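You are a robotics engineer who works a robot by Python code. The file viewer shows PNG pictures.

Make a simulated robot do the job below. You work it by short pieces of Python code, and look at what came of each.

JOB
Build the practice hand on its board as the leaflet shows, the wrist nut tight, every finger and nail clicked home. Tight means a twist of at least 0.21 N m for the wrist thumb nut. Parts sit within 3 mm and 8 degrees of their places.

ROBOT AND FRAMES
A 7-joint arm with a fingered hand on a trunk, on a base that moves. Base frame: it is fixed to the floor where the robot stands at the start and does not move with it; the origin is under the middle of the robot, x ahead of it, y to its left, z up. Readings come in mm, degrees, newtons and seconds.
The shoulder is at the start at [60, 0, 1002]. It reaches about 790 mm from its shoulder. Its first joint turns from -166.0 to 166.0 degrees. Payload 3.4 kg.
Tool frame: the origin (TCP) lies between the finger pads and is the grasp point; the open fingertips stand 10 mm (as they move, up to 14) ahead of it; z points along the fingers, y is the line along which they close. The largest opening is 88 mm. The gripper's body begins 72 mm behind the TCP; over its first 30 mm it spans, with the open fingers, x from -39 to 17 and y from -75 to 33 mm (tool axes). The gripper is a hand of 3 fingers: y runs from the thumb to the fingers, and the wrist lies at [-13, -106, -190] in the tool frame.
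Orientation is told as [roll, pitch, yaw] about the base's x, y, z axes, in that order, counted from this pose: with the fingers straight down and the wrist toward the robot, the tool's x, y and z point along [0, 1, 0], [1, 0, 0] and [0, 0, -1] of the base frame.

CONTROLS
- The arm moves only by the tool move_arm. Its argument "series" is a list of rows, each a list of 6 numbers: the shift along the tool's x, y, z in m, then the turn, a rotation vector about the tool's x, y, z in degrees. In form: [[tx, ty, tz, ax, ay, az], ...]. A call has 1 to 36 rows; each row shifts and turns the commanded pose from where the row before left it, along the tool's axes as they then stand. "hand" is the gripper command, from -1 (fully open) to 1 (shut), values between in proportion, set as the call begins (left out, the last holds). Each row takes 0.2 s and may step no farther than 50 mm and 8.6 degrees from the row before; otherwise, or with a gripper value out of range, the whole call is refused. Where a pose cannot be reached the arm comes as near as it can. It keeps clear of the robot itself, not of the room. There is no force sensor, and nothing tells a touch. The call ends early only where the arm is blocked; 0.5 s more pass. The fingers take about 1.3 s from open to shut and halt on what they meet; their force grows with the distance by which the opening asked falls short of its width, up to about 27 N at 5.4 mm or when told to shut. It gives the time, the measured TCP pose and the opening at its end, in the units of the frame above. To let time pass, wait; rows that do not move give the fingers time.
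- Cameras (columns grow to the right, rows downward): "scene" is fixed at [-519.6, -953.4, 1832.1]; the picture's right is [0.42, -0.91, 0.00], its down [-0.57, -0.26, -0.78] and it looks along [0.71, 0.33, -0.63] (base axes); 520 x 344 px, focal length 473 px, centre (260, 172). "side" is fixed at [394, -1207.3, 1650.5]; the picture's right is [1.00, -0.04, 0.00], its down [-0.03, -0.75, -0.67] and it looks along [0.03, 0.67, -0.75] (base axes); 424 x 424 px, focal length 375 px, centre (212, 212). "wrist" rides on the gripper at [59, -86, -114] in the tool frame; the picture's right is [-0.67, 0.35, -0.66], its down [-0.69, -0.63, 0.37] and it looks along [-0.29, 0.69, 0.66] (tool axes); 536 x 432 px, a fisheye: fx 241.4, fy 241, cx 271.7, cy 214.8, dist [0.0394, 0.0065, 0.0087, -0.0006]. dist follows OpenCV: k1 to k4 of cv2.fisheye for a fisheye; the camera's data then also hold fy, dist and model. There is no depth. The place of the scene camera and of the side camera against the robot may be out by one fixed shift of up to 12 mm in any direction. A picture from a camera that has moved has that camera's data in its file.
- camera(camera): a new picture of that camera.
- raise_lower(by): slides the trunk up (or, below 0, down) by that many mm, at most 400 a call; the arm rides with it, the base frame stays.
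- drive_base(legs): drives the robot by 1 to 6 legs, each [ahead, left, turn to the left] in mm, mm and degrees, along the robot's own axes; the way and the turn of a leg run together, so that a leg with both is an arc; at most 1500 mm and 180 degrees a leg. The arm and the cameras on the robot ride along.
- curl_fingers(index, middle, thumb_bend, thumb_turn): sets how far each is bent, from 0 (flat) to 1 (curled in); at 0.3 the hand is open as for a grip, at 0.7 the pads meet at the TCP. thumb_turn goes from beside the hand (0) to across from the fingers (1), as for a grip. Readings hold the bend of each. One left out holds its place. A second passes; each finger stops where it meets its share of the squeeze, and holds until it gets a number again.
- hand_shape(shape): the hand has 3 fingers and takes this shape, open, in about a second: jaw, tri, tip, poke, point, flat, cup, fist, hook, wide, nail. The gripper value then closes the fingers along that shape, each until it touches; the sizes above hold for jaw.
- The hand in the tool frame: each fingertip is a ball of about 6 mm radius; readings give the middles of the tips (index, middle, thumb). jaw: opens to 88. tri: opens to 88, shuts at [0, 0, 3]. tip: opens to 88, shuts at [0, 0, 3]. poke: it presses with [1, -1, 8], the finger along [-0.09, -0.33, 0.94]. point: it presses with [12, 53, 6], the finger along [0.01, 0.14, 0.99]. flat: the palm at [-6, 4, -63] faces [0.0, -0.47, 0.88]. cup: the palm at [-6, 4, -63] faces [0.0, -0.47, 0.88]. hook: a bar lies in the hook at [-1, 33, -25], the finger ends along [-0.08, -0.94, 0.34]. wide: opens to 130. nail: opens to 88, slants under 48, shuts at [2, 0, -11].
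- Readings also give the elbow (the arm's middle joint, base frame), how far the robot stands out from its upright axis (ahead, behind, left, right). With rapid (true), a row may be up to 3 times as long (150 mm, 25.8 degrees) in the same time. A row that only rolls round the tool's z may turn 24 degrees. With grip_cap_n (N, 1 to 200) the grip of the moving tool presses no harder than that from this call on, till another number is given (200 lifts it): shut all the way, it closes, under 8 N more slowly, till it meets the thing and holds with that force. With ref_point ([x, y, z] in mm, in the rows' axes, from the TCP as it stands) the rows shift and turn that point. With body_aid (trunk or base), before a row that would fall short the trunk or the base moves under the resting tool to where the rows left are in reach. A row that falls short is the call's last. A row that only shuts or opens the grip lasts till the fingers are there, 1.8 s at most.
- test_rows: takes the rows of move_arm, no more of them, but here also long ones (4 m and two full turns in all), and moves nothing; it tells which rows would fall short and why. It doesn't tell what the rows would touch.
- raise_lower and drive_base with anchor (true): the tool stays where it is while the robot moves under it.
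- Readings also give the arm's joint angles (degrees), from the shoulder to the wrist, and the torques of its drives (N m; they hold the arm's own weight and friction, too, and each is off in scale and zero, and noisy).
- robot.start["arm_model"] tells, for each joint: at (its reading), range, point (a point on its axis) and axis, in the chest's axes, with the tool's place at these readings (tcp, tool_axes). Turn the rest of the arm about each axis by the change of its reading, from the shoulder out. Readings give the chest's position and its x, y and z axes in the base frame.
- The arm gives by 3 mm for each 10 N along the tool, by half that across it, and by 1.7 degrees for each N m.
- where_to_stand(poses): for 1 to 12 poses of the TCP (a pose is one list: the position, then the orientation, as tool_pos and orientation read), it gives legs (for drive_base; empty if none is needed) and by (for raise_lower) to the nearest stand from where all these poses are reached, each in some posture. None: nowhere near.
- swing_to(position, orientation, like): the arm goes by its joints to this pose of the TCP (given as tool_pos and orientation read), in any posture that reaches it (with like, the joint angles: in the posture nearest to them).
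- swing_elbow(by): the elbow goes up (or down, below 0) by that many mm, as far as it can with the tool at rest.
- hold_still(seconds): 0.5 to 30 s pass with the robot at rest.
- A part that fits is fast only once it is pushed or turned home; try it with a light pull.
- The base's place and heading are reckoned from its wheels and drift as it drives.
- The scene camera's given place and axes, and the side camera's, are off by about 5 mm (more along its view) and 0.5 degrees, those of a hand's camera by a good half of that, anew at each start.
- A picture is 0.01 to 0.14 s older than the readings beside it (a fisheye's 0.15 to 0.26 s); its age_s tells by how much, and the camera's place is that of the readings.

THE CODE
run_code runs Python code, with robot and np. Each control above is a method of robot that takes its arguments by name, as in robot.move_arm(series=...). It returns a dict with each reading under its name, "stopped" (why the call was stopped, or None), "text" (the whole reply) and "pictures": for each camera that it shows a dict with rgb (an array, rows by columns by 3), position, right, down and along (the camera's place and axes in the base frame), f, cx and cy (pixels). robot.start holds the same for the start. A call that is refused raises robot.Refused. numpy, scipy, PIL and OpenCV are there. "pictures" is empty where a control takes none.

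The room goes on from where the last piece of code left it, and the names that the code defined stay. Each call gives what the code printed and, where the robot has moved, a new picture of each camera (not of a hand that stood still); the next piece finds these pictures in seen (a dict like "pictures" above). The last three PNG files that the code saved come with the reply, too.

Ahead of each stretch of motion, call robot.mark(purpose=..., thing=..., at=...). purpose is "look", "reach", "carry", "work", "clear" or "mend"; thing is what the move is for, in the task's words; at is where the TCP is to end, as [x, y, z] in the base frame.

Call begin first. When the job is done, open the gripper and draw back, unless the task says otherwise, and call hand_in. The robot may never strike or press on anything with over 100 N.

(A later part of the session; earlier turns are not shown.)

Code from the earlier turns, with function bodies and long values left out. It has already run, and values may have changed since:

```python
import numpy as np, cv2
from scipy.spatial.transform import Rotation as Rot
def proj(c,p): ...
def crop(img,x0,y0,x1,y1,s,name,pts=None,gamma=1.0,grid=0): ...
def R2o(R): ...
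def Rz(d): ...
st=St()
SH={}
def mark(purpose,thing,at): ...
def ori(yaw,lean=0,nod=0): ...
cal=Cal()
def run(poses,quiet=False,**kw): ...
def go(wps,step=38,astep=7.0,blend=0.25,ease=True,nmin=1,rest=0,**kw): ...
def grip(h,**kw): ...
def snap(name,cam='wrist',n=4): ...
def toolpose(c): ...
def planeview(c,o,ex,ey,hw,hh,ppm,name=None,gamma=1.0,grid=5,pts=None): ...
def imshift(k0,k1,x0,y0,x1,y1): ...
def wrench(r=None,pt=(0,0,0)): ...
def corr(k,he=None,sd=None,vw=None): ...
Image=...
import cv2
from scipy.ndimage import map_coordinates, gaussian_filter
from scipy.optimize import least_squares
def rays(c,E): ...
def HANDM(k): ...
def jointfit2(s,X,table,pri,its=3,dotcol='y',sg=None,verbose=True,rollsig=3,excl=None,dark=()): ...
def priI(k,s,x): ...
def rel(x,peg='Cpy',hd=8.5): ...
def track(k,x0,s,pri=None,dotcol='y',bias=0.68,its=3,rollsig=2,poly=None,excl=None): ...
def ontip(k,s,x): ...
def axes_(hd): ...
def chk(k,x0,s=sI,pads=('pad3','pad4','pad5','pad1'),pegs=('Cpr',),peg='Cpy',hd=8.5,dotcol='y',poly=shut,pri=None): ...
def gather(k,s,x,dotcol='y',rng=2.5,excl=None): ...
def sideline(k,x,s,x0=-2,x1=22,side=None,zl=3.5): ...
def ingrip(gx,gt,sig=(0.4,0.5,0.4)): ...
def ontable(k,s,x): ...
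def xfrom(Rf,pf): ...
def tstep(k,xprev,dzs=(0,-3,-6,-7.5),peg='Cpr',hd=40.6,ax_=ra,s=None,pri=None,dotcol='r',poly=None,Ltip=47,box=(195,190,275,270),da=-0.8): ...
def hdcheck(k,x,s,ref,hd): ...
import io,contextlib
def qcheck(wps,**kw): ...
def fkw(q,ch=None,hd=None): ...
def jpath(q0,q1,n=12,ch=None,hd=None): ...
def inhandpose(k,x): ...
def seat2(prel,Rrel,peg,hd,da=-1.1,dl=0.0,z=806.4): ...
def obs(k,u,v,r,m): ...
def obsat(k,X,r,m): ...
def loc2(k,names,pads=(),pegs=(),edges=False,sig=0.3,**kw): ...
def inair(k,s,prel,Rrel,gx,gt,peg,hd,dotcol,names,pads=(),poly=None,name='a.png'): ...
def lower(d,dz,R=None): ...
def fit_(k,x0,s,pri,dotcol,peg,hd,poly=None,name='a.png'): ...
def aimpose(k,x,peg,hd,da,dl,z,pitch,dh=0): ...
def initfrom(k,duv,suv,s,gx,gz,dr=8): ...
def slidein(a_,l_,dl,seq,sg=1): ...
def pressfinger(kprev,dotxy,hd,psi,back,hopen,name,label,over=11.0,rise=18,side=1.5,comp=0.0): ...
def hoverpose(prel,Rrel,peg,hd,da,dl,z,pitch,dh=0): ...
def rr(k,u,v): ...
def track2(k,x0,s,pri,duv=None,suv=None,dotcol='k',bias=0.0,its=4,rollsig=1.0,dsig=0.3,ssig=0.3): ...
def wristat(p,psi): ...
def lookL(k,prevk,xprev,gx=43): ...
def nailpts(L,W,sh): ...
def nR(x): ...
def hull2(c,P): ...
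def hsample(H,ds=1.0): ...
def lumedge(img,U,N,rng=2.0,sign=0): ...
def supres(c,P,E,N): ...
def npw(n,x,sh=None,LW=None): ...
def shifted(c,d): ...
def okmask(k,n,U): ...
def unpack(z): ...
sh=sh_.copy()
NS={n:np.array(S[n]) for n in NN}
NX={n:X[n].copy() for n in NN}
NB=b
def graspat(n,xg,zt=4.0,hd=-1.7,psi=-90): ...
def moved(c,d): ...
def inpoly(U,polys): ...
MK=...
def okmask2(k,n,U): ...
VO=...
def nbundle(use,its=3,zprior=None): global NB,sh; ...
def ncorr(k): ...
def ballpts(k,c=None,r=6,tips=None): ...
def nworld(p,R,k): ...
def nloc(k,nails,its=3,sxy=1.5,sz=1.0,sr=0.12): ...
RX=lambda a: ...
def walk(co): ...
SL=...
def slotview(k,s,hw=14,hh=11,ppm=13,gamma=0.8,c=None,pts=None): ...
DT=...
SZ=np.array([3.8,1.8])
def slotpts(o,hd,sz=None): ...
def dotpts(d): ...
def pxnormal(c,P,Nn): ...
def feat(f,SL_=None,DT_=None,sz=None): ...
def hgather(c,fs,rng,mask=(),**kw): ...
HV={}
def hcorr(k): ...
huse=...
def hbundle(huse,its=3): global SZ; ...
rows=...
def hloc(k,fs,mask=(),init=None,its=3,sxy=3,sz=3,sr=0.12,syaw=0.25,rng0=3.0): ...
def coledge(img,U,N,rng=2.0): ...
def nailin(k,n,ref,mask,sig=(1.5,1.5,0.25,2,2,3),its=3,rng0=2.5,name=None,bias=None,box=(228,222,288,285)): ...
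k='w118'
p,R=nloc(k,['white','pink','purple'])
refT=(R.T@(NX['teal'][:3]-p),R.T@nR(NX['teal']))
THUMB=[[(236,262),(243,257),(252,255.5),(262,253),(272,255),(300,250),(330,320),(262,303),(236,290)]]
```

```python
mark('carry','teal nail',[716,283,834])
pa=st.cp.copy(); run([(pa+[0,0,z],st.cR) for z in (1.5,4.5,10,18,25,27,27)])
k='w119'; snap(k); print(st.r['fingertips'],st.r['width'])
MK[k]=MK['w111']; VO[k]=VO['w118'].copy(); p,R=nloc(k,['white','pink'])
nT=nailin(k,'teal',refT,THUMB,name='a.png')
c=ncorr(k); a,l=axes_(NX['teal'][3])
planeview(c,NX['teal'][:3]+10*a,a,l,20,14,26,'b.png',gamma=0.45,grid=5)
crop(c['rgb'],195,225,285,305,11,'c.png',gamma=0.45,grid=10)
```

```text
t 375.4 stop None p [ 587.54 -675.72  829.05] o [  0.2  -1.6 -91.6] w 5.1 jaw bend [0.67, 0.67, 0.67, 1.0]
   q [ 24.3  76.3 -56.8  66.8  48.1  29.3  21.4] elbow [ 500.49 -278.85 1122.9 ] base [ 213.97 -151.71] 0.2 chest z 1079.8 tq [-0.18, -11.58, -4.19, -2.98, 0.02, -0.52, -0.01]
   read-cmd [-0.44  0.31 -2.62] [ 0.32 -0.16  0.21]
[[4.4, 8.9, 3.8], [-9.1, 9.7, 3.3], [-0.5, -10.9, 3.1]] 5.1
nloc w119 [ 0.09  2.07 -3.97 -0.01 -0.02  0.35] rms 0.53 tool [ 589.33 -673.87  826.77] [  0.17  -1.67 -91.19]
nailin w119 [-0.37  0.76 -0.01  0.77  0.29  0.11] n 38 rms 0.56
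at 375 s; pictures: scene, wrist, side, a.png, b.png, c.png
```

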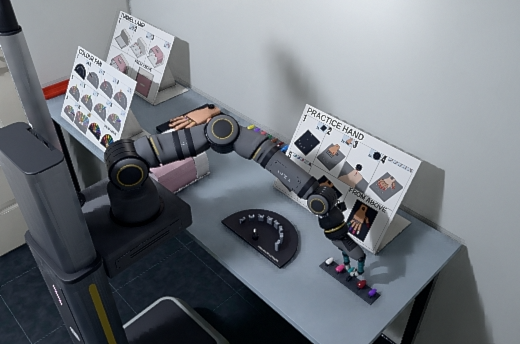

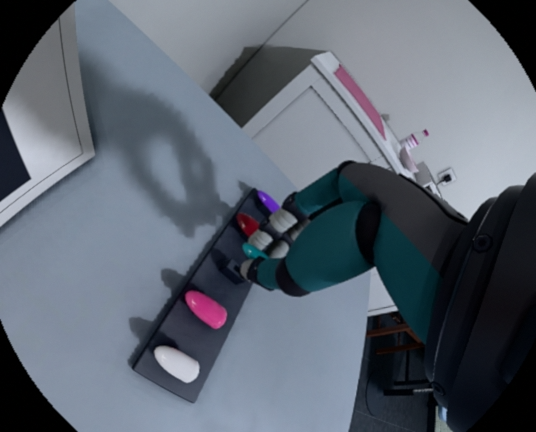

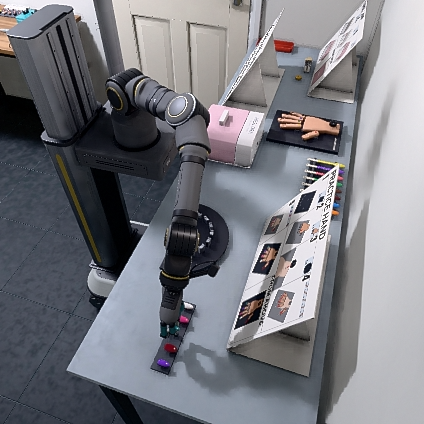

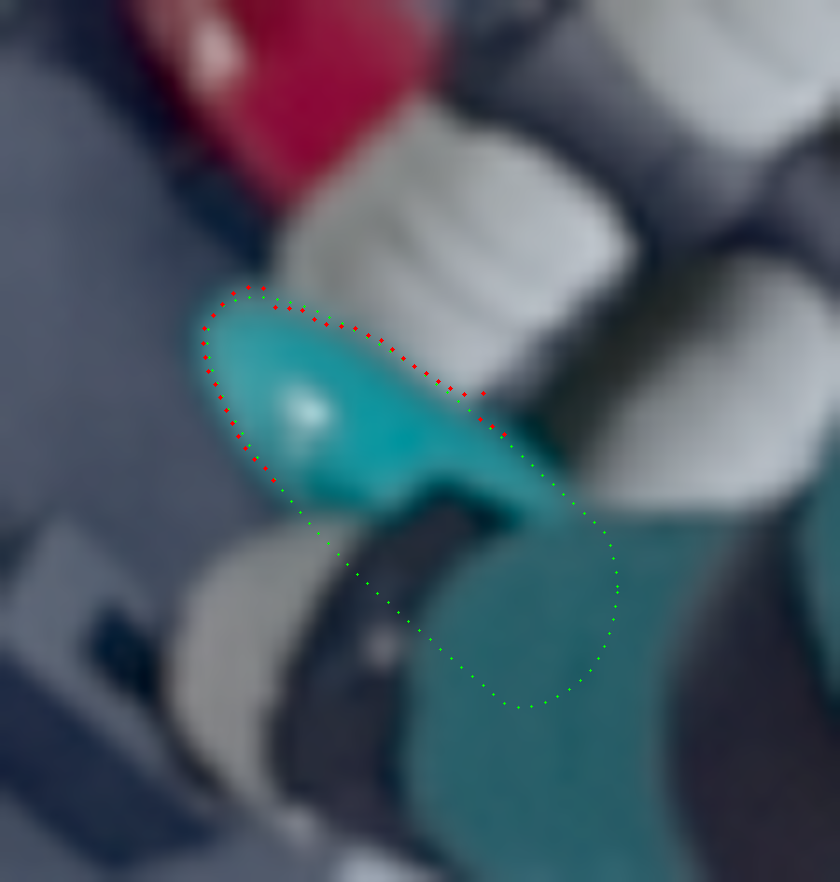

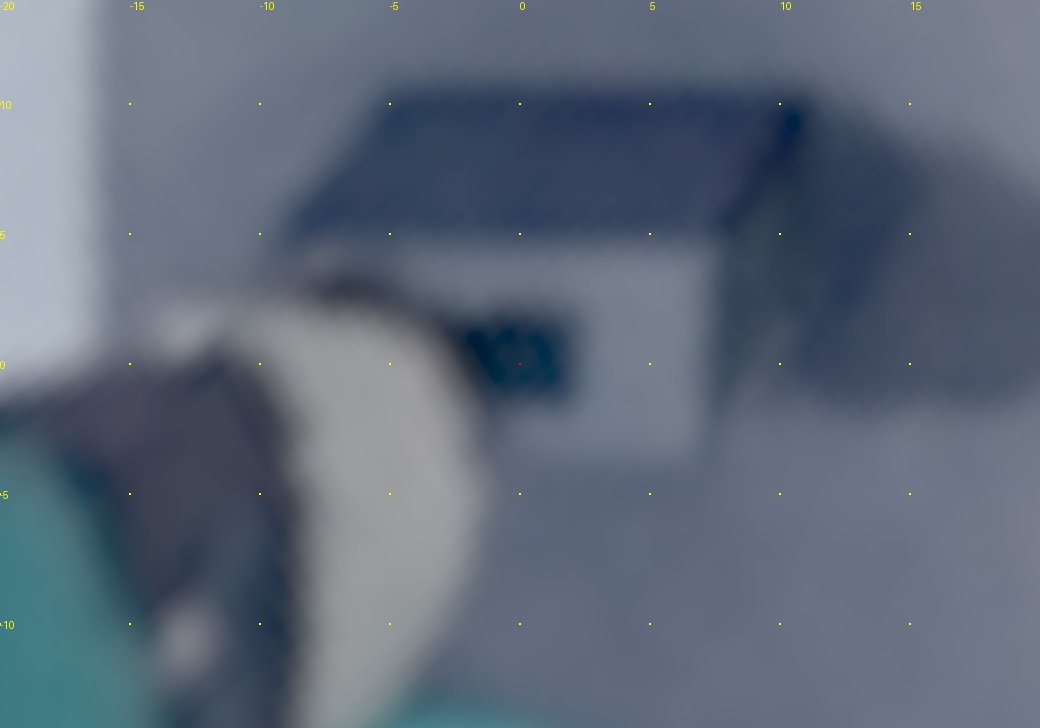

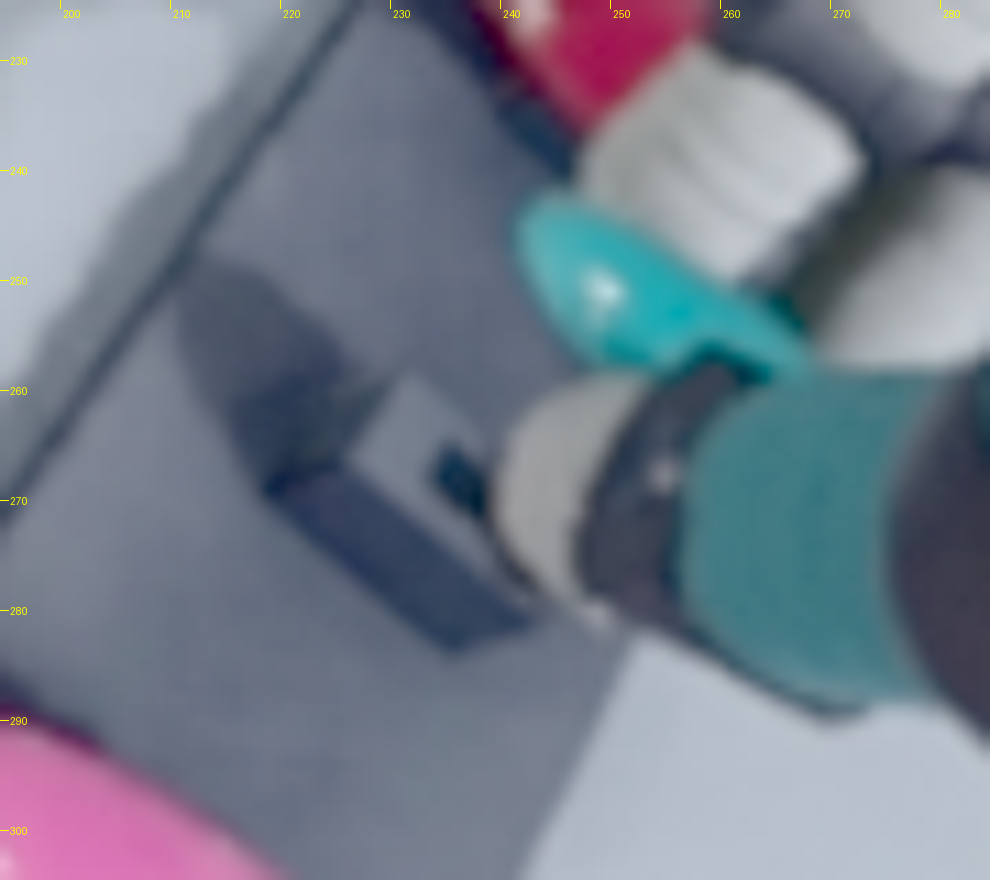

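```python
PX={'teal':8.4}
def putpose(n,ih,s,z,da=0,dl=0,dh=0,pitch=0,roll=0):
    """tool pose that puts the nail's base z above the bed, the peg over the slot (da toward the knuckle, dl to its left)"""
    o,hd=SL[s]; a,l=axes_(hd); Rn=nR([0,0,0,hd+180+dh,pitch,roll]); pn=o+da*a+dl*l+[0,0,z]-Rn@np.array([PX[n],0,0]); Rt=Rn@ih[1].T
    return pn-Rt@ih[0],Rt
def nrel(n,ih,s,p,R):
    o,hd=SL[s]; a,l=axes_(hd); Rn=R@ih[1]; q=p+R@ih[0]+Rn@np.array([PX[n],0,0])-o; e=Rot.from_matrix(Rz(-hd-180)@Rn).as_euler('ZYX',degrees=True)
    return np.round([q@a,q@l,q[2],e[0],-e[1],e[2]],2)
def tidy(ih,ref,f=0.5):
    """keep the measured shift, but only part of the (weakly seen) turn"""
    d=Rot.from_matrix(ref[1].T@ih[1]).as_rotvec()*np.array([0,f,f]); Rn=ref[1]@Rot.from_rotvec(d).as_matrix(); g=np.array([16.,0,1])
    return ih[0]+ih[1]@g-Rn@g,Rn
ihT=tidy(nT,refT); print(ihT[0])
ph,Rh=putpose('teal',ihT,'l',12.5); print(ph,R2o(Rh))
pc=ph-[0.5,1,1.5]; Rc=Rz(0.1)@Rh
wps=[(np.array([607,-585,868.]),ori(-80)@RX(-1.6)),(np.array([660,-250,888.]),ori(-35)@RX(-1.6)),(np.array([703,70,884.]),ori(28)@RX(-1.6)),(np.array([714,255,858.]),ori(62)@RX(-1.6)),(pc,Rc)]
print(qcheck(wps)[0])
mark('carry','teal nail',ph)
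go(wps,rest=2)
k='w120'; snap(k); print(st.r['fingertips'],st.r['width'])
loc2(k,['idot','isock','mdot','msock','rdot','rsock'],sxy=3,syaw=0.3,sz=3)
p,R=hloc(k,['sr','sm','si','dr','dm'])
nT=nailin(k,'teal',refT,THUMB,name='a.png'); ihT=tidy(nT,refT); print(nrel('teal',ihT,'l',p,R))
```

```text
[-12.23   0.49   4.43]
[712.44 283.91 835.04] [ 0.32 -1.56 65.85]
min clearance 66 ('cam', 'lamp') at [712.0, 283.0, 834.0] | end 66 ('cam', 'lamp') ik err 0.0 q [-26.  65.  23.  62.   3.  22. -37.] elbow [ 492.  -30. 1163.]
t 382.2 stop None p [711.98 284.75 834.75] o [ 0.3 -1.5 65.8] w 5.1 jaw bend [0.68, 0.67, 0.67, 1.0]
   q [-24.4  65.6  25.2  61.6  -2.7  22.1 -33.9] elbow [ 496.98  -31.93 1158.2 ] base [ 213.97 -151.71] 0.2 chest z 1077.1 tq [0.13, -13.29, 2.79, -4.36, 0.14, -0.54, -0.01]
   read-cmd [0.04 1.83 1.21] [-0.06  0.   -0.15]
[[5.2, 8.0, 2.9], [-8.1, 8.8, 3.1], [-0.1, -8.7, 2.3]] 5.1
view w120 [-0.11  2.06  0.14 -0.   -0.03 -0.1 ] {'x': 0.27} edges 0  tool [713.63 285.98 833.59] [ 0.19 -1.65 65.58]
  res {'idot': [0.05, 0.32], 'isock': [0.23, -0.32], 'mdot': [-0.02, -0.03], 'msock': [-0.08, -0.04], 'rdot': [0.14, 0.11], 'rsock': [-0.27, -0.01]}
hloc w120 [ 0.03 -0.    0.02  0.02  0.03  0.02] rms 0.43 tool [713.65 285.98 833.61] [ 0.23 -1.65 65.6 ] [20, 20, 20, 20, 20]
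nailin w120 [ 1.89  1.2  -0.01 -0.61  1.77 11.35] n 22 rms 0.94
[-1.93  2.75 11.08  5.36 -0.84 -0.05]
at 382 s; pictures: scene, wrist, side, a.png
```

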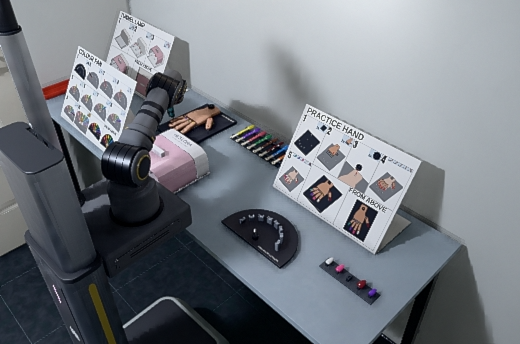

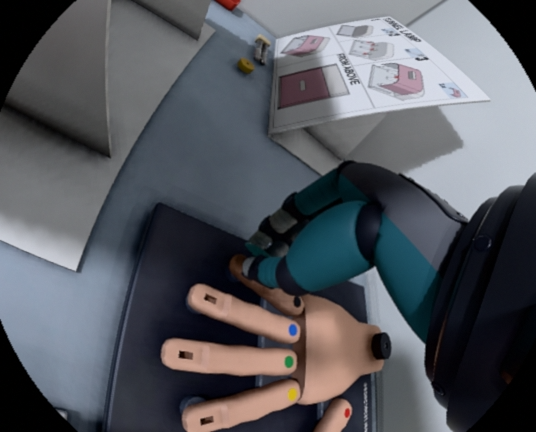

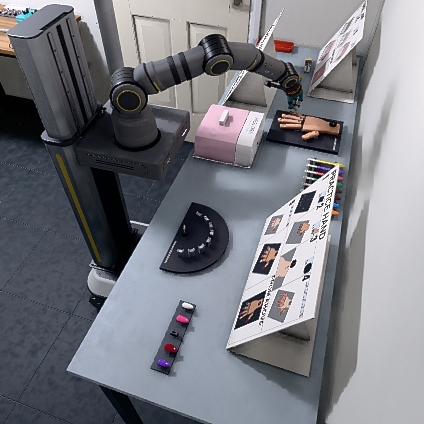

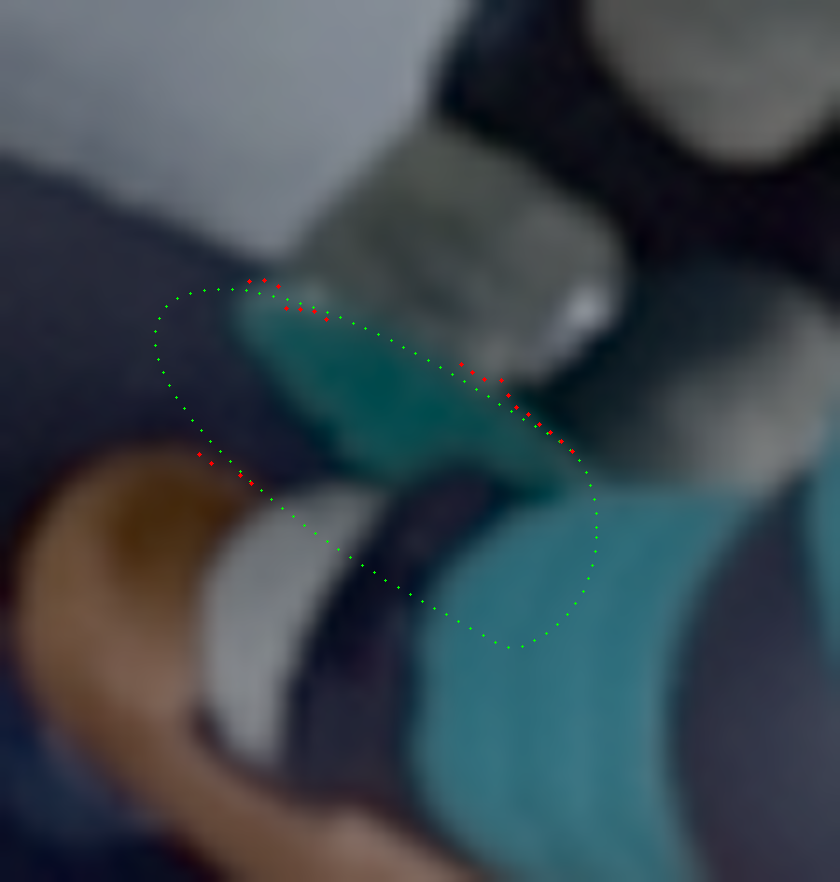

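```python
def tealmap(k,box,sc=14):
    x0,y0,x1,y1=box; im=SH[k]['rgb'].astype(float)[y0:y1,x0:x1]; g=im.copy(); g=255*(g/np.percentile(g,97)).clip(0,1)**0.7
    return cv2.resize(g.astype(np.uint8),None,fx=sc,fy=sc,interpolation=cv2.INTER_CUBIC)
crop(SH['w120']['rgb']*1.0,236,232,276,266,22,'a.png',gamma=0.45,grid=5)
crop(SH['w119']['rgb']*1.0,236,232,276,266,22,'b.png',gamma=0.6,grid=5)
im=SH['w120']['rgb'].astype(float)[232:266,236:276]; T=((im[...,1]+im[...,2]*0.5)/1.5-im[...,0])/(im.sum(2)/3+15)
Image.fromarray(cv2.resize((255*(T/T.max()).clip(0,1)).astype(np.uint8),None,fx=22,fy=22,interpolation=cv2.INTER_CUBIC)).save('c.png')
```

```text
at 382 s; pictures: a.png, b.png, c.png
```

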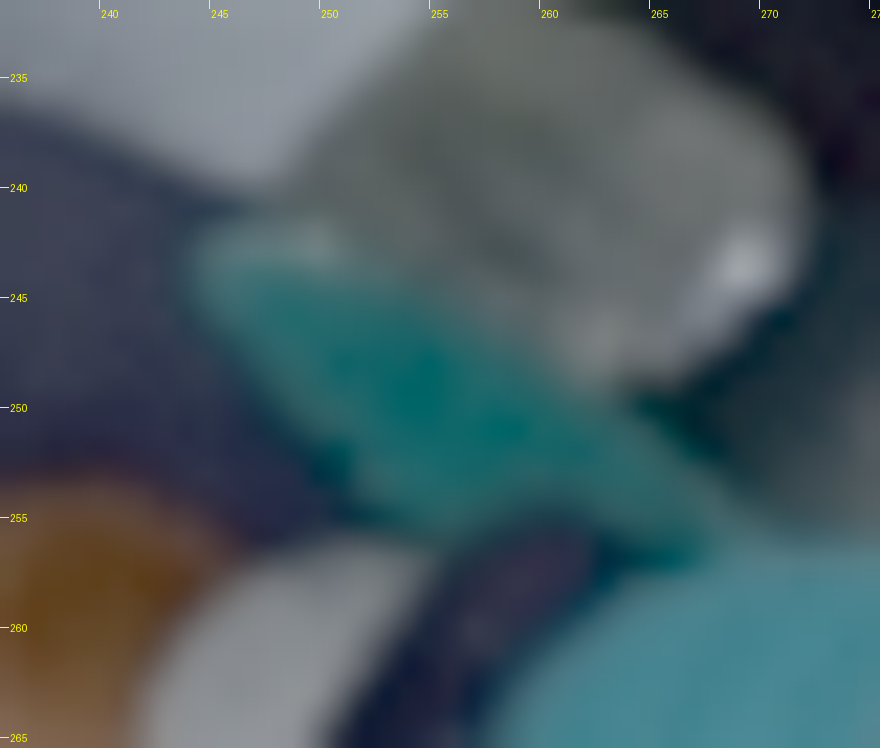

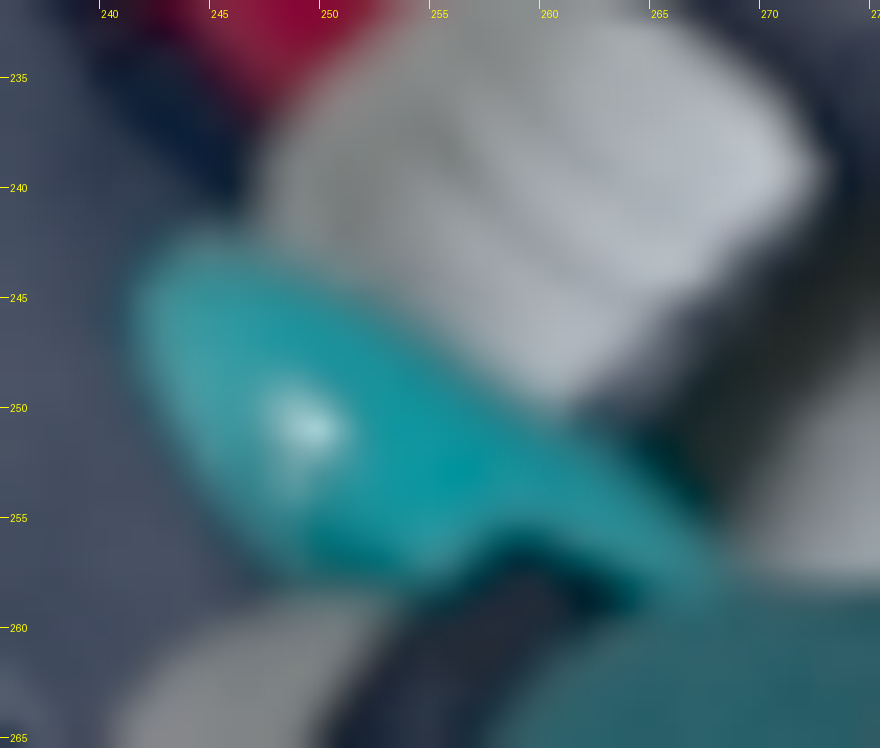

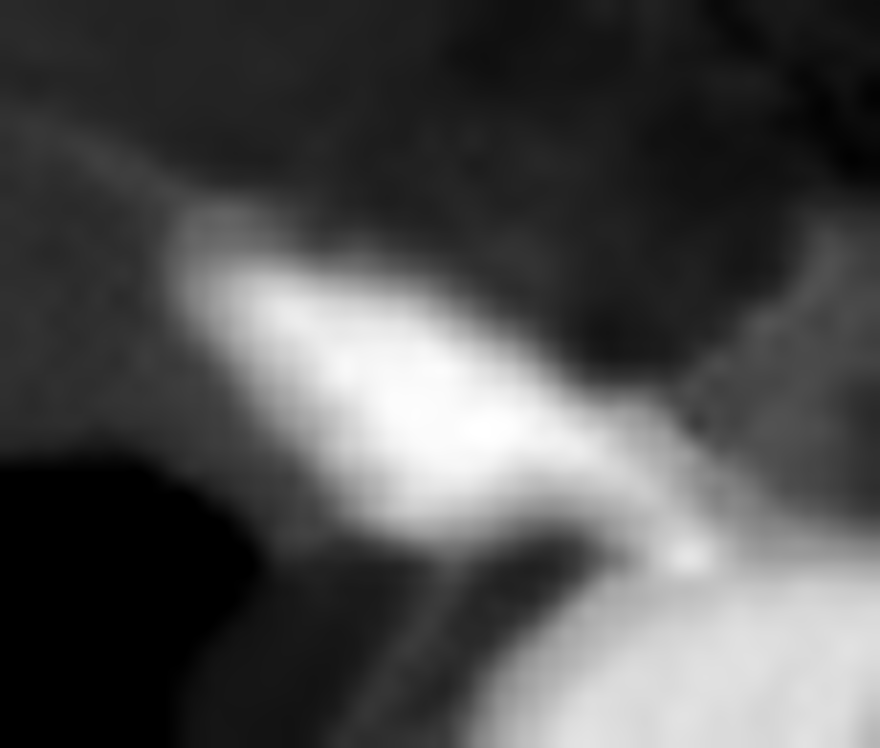

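```python
def nailfit_pts(k,n,ref,E,sig,d0=None,bias=0.15,name=None,box=(232,226,284,280),extra=None):
    c=corr(k); pt,Rt=toolpose(c); B=nailpts(*NS[n],sh); g0=np.array([-ref[0][0],0,0.5]); E=np.array(E,float)
    def pose(d):
        Rn=ref[1]@Rot.from_rotvec(np.radians(d[3:])).as_matrix(); return ref[0]+ref[1]@g0+d[:3]-Rn@g0,Rn
    def W(d):
        p,R=pose(d); return (B@R.T+p)@Rt.T+pt
    a=np.linspace(0,2*np.pi,180,endpoint=False); Nn=np.c_[np.cos(a),np.sin(a)]
    def f(d):
        h=(np.asarray(proj(c,W(d)))@Nn.T).max(0); r=((E@Nn.T)-h).max(1)-bias
        return np.r_[r/0.35,d/np.array(sig)]
    sol=least_squares(f,np.zeros(6) if d0 is None else d0,loss='soft_l1',f_scale=1.5); d=sol.x
    print(k,np.round(d,2),'cost',round(sol.cost,2),'sd',np.round(np.sqrt(np.diag(np.linalg.inv(sol.jac.T@sol.jac))),2))
    if name:
        sc=16; x0,y0,x1,y1=box; im=cv2.resize((255*(c['rgb'][y0:y1,x0:x1]/255.)**0.5).astype(np.uint8),None,fx=sc,fy=sc,interpolation=cv2.INTER_CUBIC)
        t=lambda p:(int(round((p[0]-x0+0.5)*sc)),int(round((p[1]-y0+0.5)*sc)))
        for p in hsample(hull2(c,W(d)),1.0)[0]: cv2.circle(im,t(p),1,(0,255,0),-1)
        p_,R_=pose(d); pg=np.array([[PX[n]+sx*3.5,sy*1.5,z] for sx in(-1,1) for sy in(-1,1) for z in(-0.7,-3,-5.7)])
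        for p in np.asarray(proj(c,(pg@R_.T+p_)@Rt.T+pt)): cv2.circle(im,t(p),2,(255,255,0),-1)
        for p in E: cv2.circle(im,t(p),2,(255,0,0),-1)
        Image.fromarray(im).save(name)
    return pose(d)
E120=[(243.6,243.2),(244.3,245.4),(246.0,247.8),(248.0,250.5),(250.0,252.5),(252.0,254.5),(244.6,241.4),(246.6,241.0),(249.6,241.7),(252.6,243),(255.6,245),(258.6,247.1),(261.2,249),(264.2,251.4),(266.7,253.7),(268.6,255.7)]
for sz_ in (0.3,1.0,3.0):
    ih=nailfit_pts('w120','teal',refT,E120,(1.5,1.5,sz_,30,8,6),d0=np.array([0,0,0,15,0,0.]),name='a.png' if sz_==1.0 else None)
    if sz_==1.0: ih120=ih
    for nm,q in (('near rim',[11.8,5.4,0]),('far rim',[11.8,-5.4,0]),('peg tip',[8.4,0,-5.7])): print('  ',nm,np.round(ih[0]+ih[1]@np.array(q),2),end='')
    print()
print(refT[1])
for a_,b_ in(('w118','w119'),('w119','w120')):
    print(a_,b_,'index',imshift(a_,b_,252,226,275,243),'thumb',imshift(a_,b_,246,262,275,280))
```

```text
w120 [-0.39  2.8  -0.06 22.13  1.07  0.81] cost 2.55 sd [0.39 0.25 0.3  1.9  3.88 5.12]
   near rim [-0.49 -2.58  2.22]   far rim [-0.42  7.3   6.56]   peg tip [-3.99  0.12  9.55]
w120 [-0.18  2.37 -0.62 22.32  1.08  0.75] cost 2.38 sd [0.54 0.8  1.03 1.99 3.87 5.11]
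   near rim [-0.28 -3.01  1.65]   far rim [-0.22  6.87  6.02]   peg tip [-3.78 -0.33  8.98]
w120 [ 0.45  1.07 -2.31 22.89  1.09  0.57] cost 1.77 sd [0.73 1.34 1.73 1.95 3.85 5.12]
   near rim [ 0.38 -4.29 -0.1 ]   far rim [0.4  5.54 4.37]   peg tip [-3.14 -1.7   7.26]
[[ 1.    0.    0.  ]
 [ 0.   -1.    0.03]
 [ 0.   -0.03 -1.  ]]
w118 w119 index (array([ 0.06, -0.91]), 0.892) thumb (array([ 0.71, -2.09]), 0.978)
w119 w120 index (array([2.4 , 3.02]), 0.694) thumb (array([ 0.56, -0.67]), 0.881)
at 382 s; pictures: a.png
```

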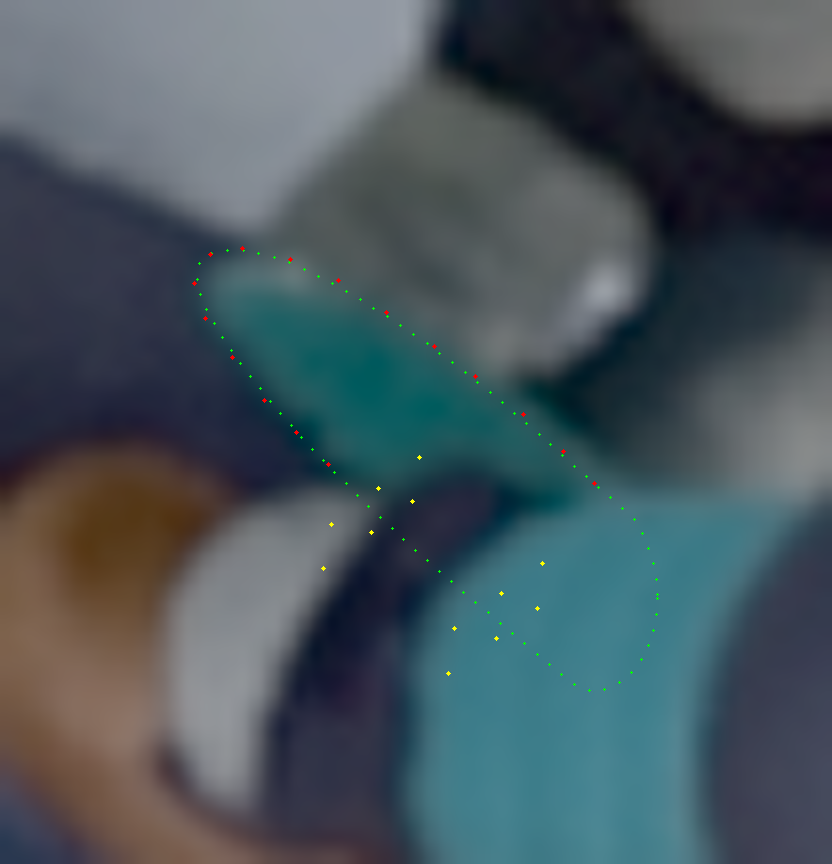

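```python
for k in ('w117','w118','w119','w111','w113','w115','w116'):
    ref=refT
    if k in('w111','w113','w115','w116','w117'):
        p,R=toolpose(ncorr(k if k in VO else 'w115')); ref=(R.T@(NX['teal'][:3]-p),R.T@nR(NX['teal']))
        if k in('w115','w116'): ref=(ref[0]-[0,0,2],ref[1])
    nailin(k,'teal',ref,THUMB,sig=(1.5,1.5,1.0,30,5,4),its=4,rng0=1.8,name={'w118':'a.png','w119':'b.png','w111':'c.png'}.get(k))
```

```text
nailin w117 [-0.02  0.08 -0.08  0.45  0.69 -0.2 ] n 38 rms 0.47
nailin w118 [-0.29  0.23 -0.21  3.35  2.    1.17] n 37 rms 0.56
nailin w119 [-0.25  0.64 -0.31  2.53  0.71  0.53] n 39 rms 0.59
nailin w111 [-0.49  1.35 -0.52 -1.22  0.13 -0.51] n 42 rms 0.51
nailin w113 [ 0.01  0.21 -0.1   2.1   1.01  0.35] n 37 rms 0.81
nailin w115 [-0.01 -0.47  0.2   4.86 -1.59 -1.37] n 35 rms 0.8
nailin w116 [ 0.35 -0.91  0.41  7.74 -3.42 -2.33] n 34 rms 1.05
at 382 s; pictures: a.png, b.png, c.png
```

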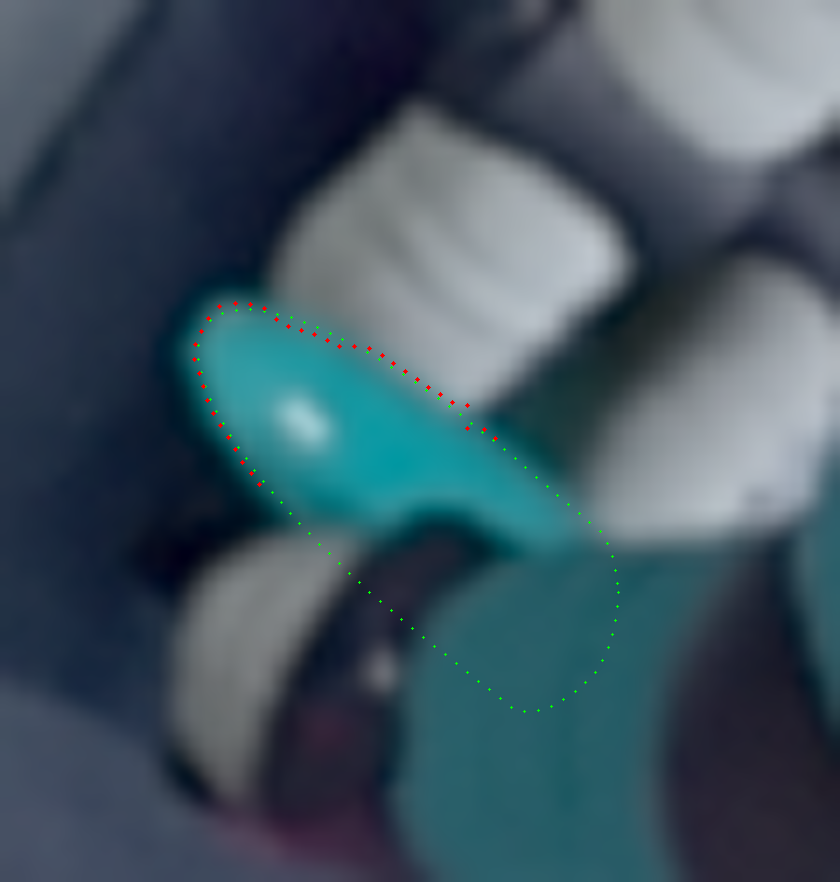

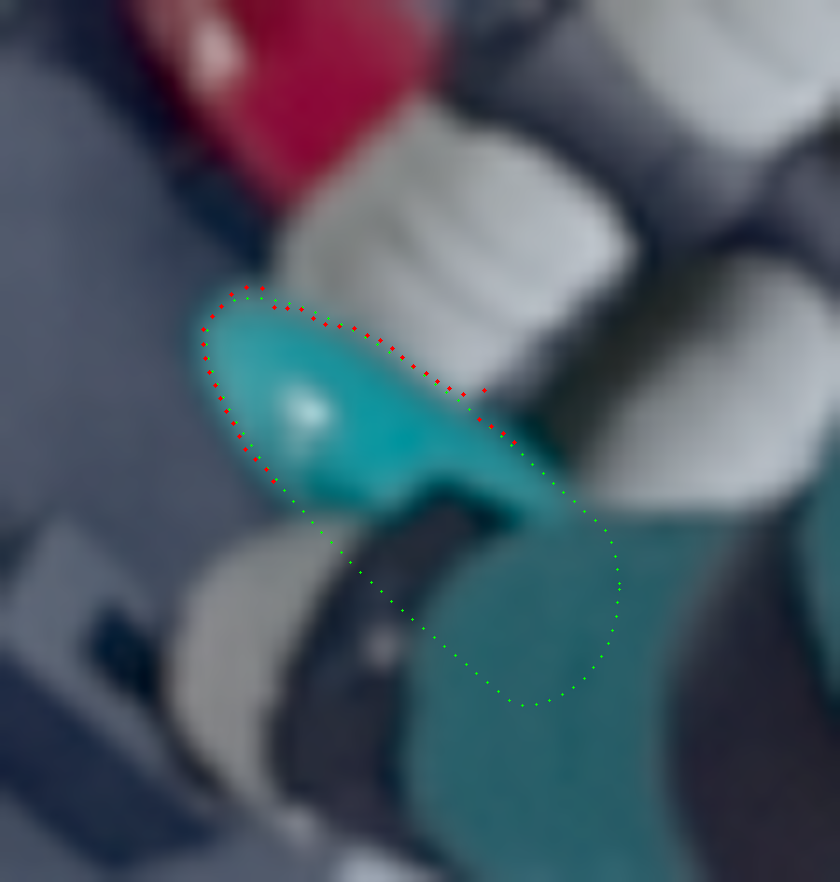

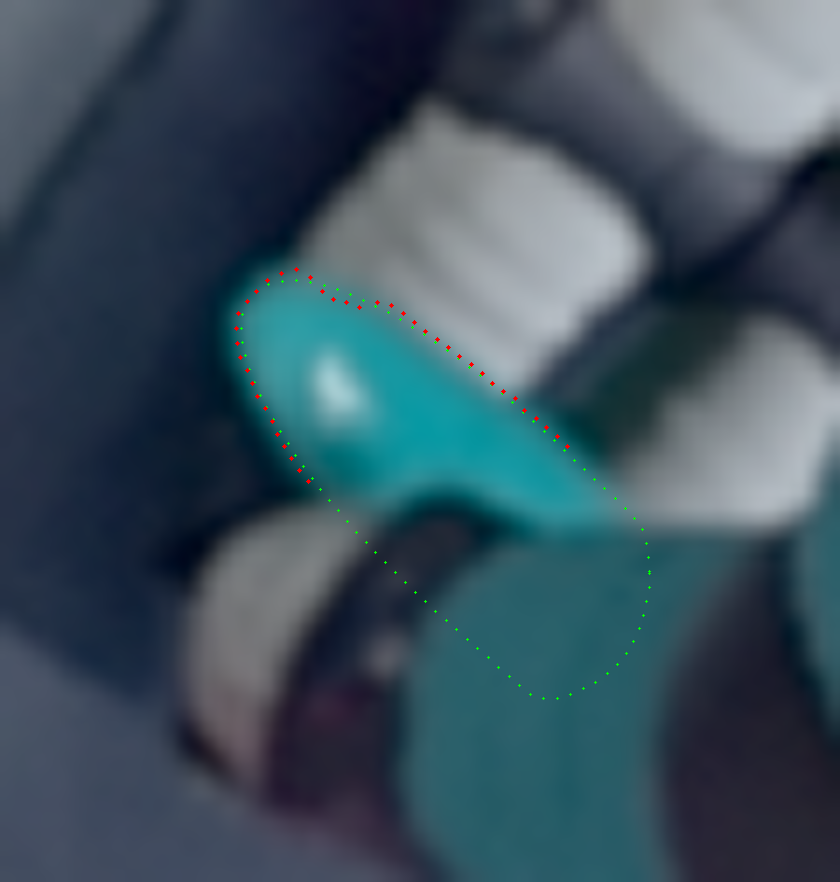

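```python
for s in 'mi':
  o,hd=SL[s]; a,l=axes_(hd); A=[]
  for k in ('w107','w108','w106','w104','w102','w120'):
    c=hcorr(k); t=np.linspace(-5,5,101); v=o-c['position']
    U=np.asarray(proj(c,o+t[:,None]*a+(0.8 if s=='i' else 0.3)*l)); Y=map_coordinates(c['rgb'].astype(float)@[.299,.587,.114],[U[:,1],U[:,0]],order=3); g=np.gradient(Y); m=(t>-2.6)&(t<2.6); i=np.argmax(np.where(m,g,0))
    A.append((v@a/-v[2],t[i])); print(s,k,np.round([v@a/-v[2],v@l/-v[2],t[i]],2))
  A=np.array(A); print(np.polyfit(A[:,0],A[:,1],1))
rows=[np.hstack([slotview(k,s,c=hcorr(k),hw=16,hh=13,ppm=14,gamma=0.7) for s in 'lrm']) for k in ('w107','w108','w120')]
Image.fromarray(np.vstack(rows)).save('a.png')
```

```text
m w107 [0.11 0.11 0.6 ]
m w108 [0.14 0.16 0.5 ]
m w106 [ 0.41 -0.01 -0.9 ]
m w104 [ 0.54 -0.02 -1.6 ]
m w102 [ 0.48 -0.04 -1.  ]
m w120 [ 0.42 -0.03 -0.9 ]
[-4.89  1.16]
i w107 [ 0.19 -0.22  0.2 ]
i w108 [ 0.22 -0.1   0.1 ]
i w106 [ 0.47 -0.43 -1.  ]
i w104 [ 0.59 -0.47 -1.9 ]
i w102 [ 0.53 -0.46 -0.9 ]
i w120 [ 0.47 -0.42 -1.  ]
[-4.54  1.11]
at 382 s; pictures: a.png
```

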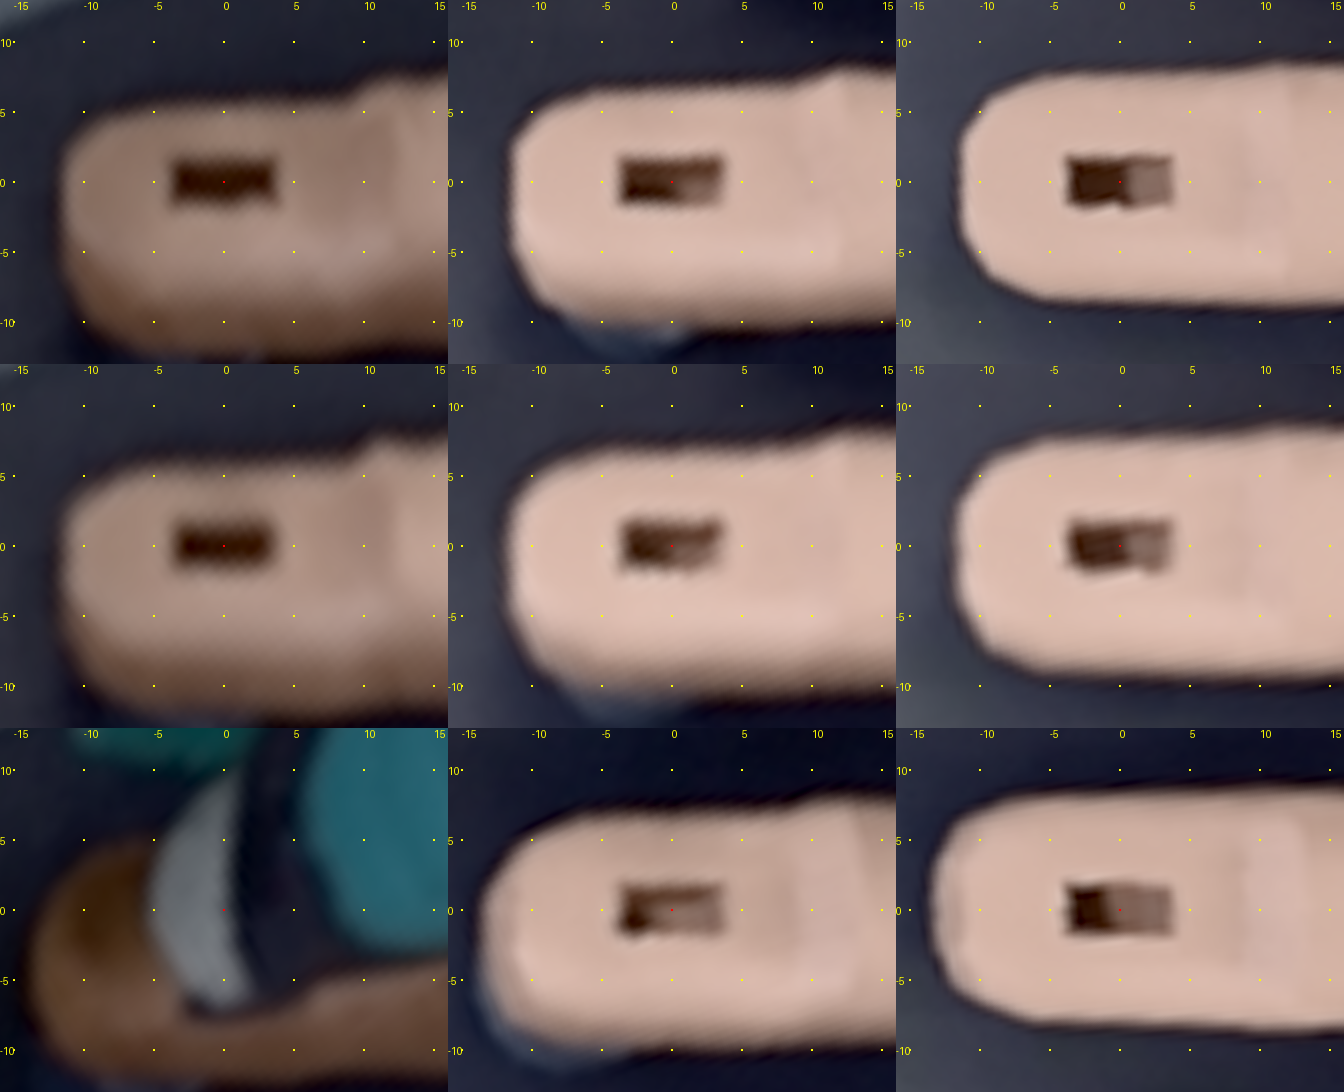

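```python
def hworld(p,R,k):
    pt,Rt=toolpose(hcorr(k)); s=SH[k]; return s['cp']+(np.array(p)-pt),R@Rt.T@s['cR']
def trel(s,p,R=None):
    o,hd=SL[s]; a,l=axes_(hd); q=p-o; return np.round([q@a,q@l,q[2]],2)
p,R=toolpose(hcorr('w120')); print(trel('l',p))
o,hd=SL['l']; a,l=axes_(hd); pt=o-3.2*a+1.2*l+[0,0,9.6]
pc,Rc=hworld(pt,R,'w120'); d=pc-st.cp; print(d)
mark('mend','teal nail',pt)
W0=wrench()[0]
pa=st.cp.copy(); run([(pa+d*[f,f,g],st.cR) for f,g in ((0.6,0.25),(1,0.6),(1,0.9),(1,1),(1,1),(1,1))])
k='w121'; snap(k); print(st.r['fingertips'],st.r['width'],wrench()[0]-W0)
def hfix(k,fs,names=('idot','isock','mdot','msock','rdot','rsock'),mask=()):
    with contextlib.redirect_stdout(io.StringIO()): loc2(k,list(names),sxy=3,syaw=0.3,sz=3)
    return hloc(k,fs,mask)
p,R=hfix(k,['sr','sm','si','dr','dm']); print(trel('l',p))
crop(SH[k]['rgb']*1.0,226,226,290,290,15,'a.png',gamma=0.45,grid=5,pts=proj(hcorr(k),feat('sl')[0]))
print(imshift('w120',k,250,243,262,254))
```

```text
[-3.54  1.76 15.54]
[ 0.08 -0.65 -5.94]
t 383.4 stop None p [711.88 282.37 828.95] o [ 0.2 -1.6 65.6] w 5.1 jaw bend [0.68, 0.67, 0.67, 1.0]
   q [-24.3  66.2  25.3  61.7  -2.7  21.6 -34.3] elbow [ 496.75  -33.08 1154.4 ] base [ 213.97 -151.71] 0.2 chest z 1077.1 tq [-0.28, -12.95, 2.42, -4.56, 0.16, -0.42, 0.05]
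   read-cmd [-0.14  0.11  1.35] [-0.01 -0.13 -0.35]
[[5.2, 8.0, 2.9], [-8.1, 8.8, 3.1], [-0.1, -8.7, 2.3]] 5.1 [-1.41 -1.47  0.49]
hloc w121 [-0.04  0.01  0.08 -0.02 -0.02 -0.01] rms 0.54 tool [712.84 283.83 828.44] [ 0.2  -1.58 65.53] [20, 20, 20, 20, 20]
[-3.4  -0.53 10.38]
(array([0.37, 0.59]), 0.877)
at 383 s; pictures: scene, wrist, side, a.png
```

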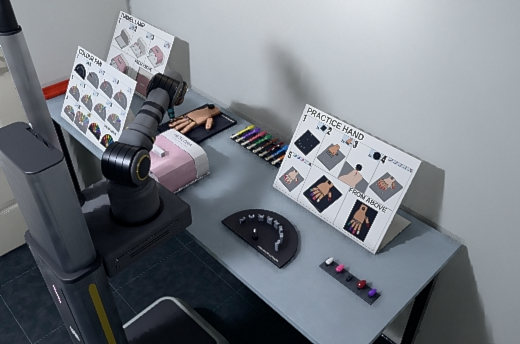

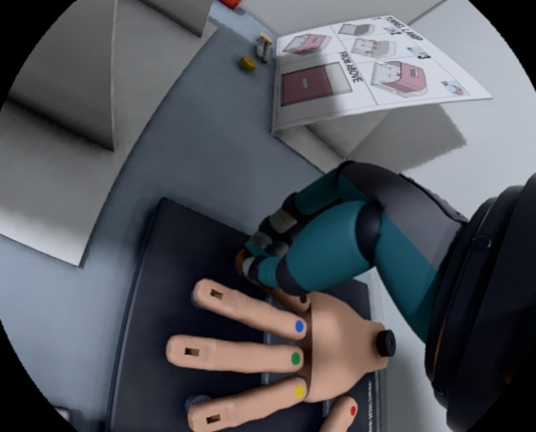

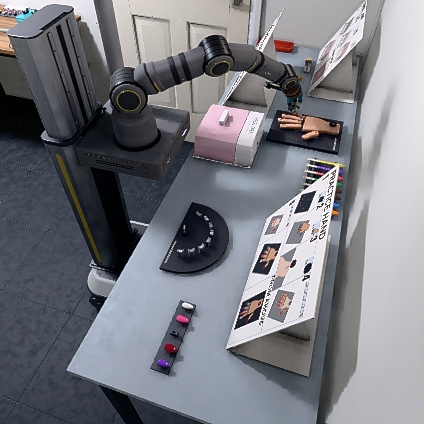

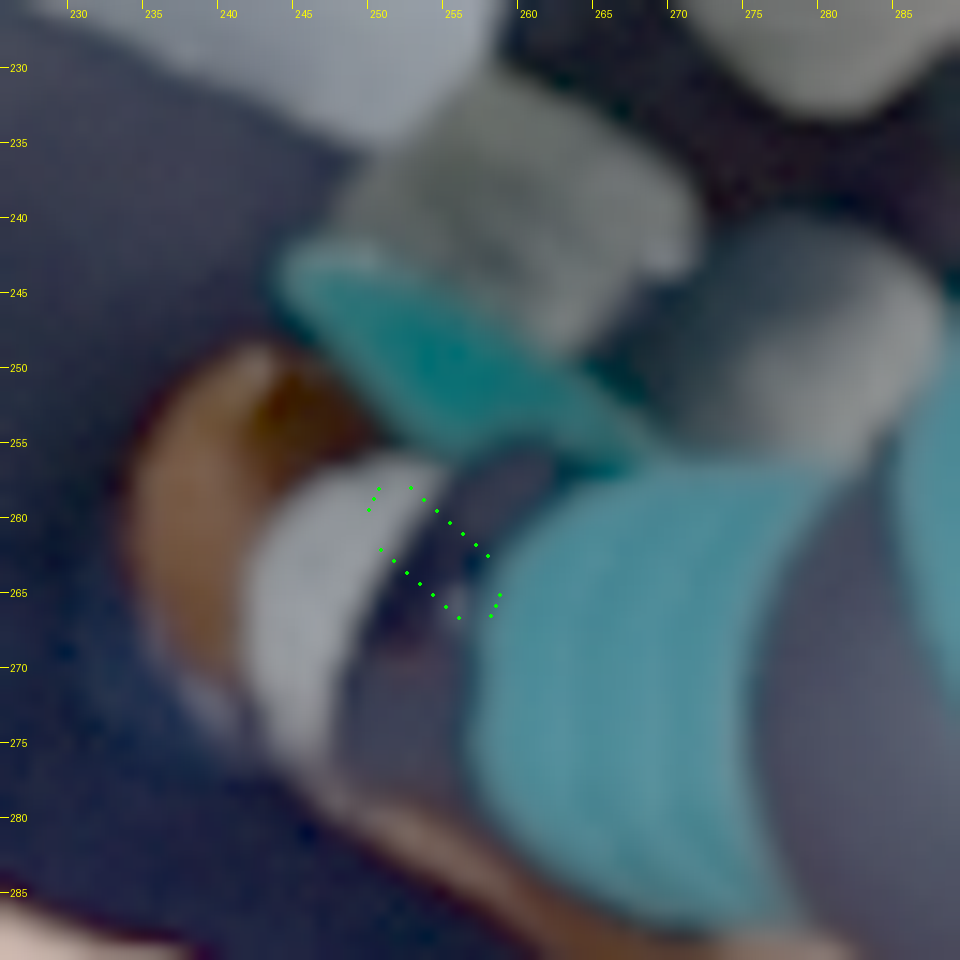

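```python
def step(d,rows=((0.6,0.3),(1,0.8),(1,1),(1,1),(1,1)),R=None,**kw):
    pa=st.cp.copy(); run([(pa+np.array(d)*[f,f,g],st.cR if R is None else R) for f,g in rows],quiet=True,**kw)
def seeT(k,fs=('sr','sm','si','dr','dm'),s='l',name='a.png'):
    snap(k); print(st.r['fingertips'],st.r['width'],'F',np.round(wrench()[0]-W0,1),'read-cmd',np.round(st.p-st.cp,2),'t',st.r['time_s'])
    p,R=hfix(k,list(fs)); print('tool rel',trel(s,p))
    crop(SH[k]['rgb']*1.0,226,226,290,290,15,name,gamma=0.45,grid=5,pts=proj(hcorr(k),feat('s'+s)[0])); return p,R
o,hd=SL['l']; a,l=axes_(hd)
step(0.2*a+1.7*l+[0,0,-1.7])
p,R=seeT('w122')
```

```text
[[5.2, 8.0, 2.9], [-8.1, 8.8, 3.1], [-0.1, -8.7, 2.3]] 5.1 F [-1.6 -1.4  0.8] read-cmd [ 0.23 -0.7   1.05] t 384.5
hloc w122 [ 0.04 -0.02  0.03  0.08 -0.06  0.03] rms 0.43 tool [713.93 284.89 826.9 ] [ 0.22 -1.62 65.61] [20, 20, 20, 20, 20]
tool rel [-2.84  0.88  8.84]
at 385 s; pictures: scene, wrist, side, a.png
```

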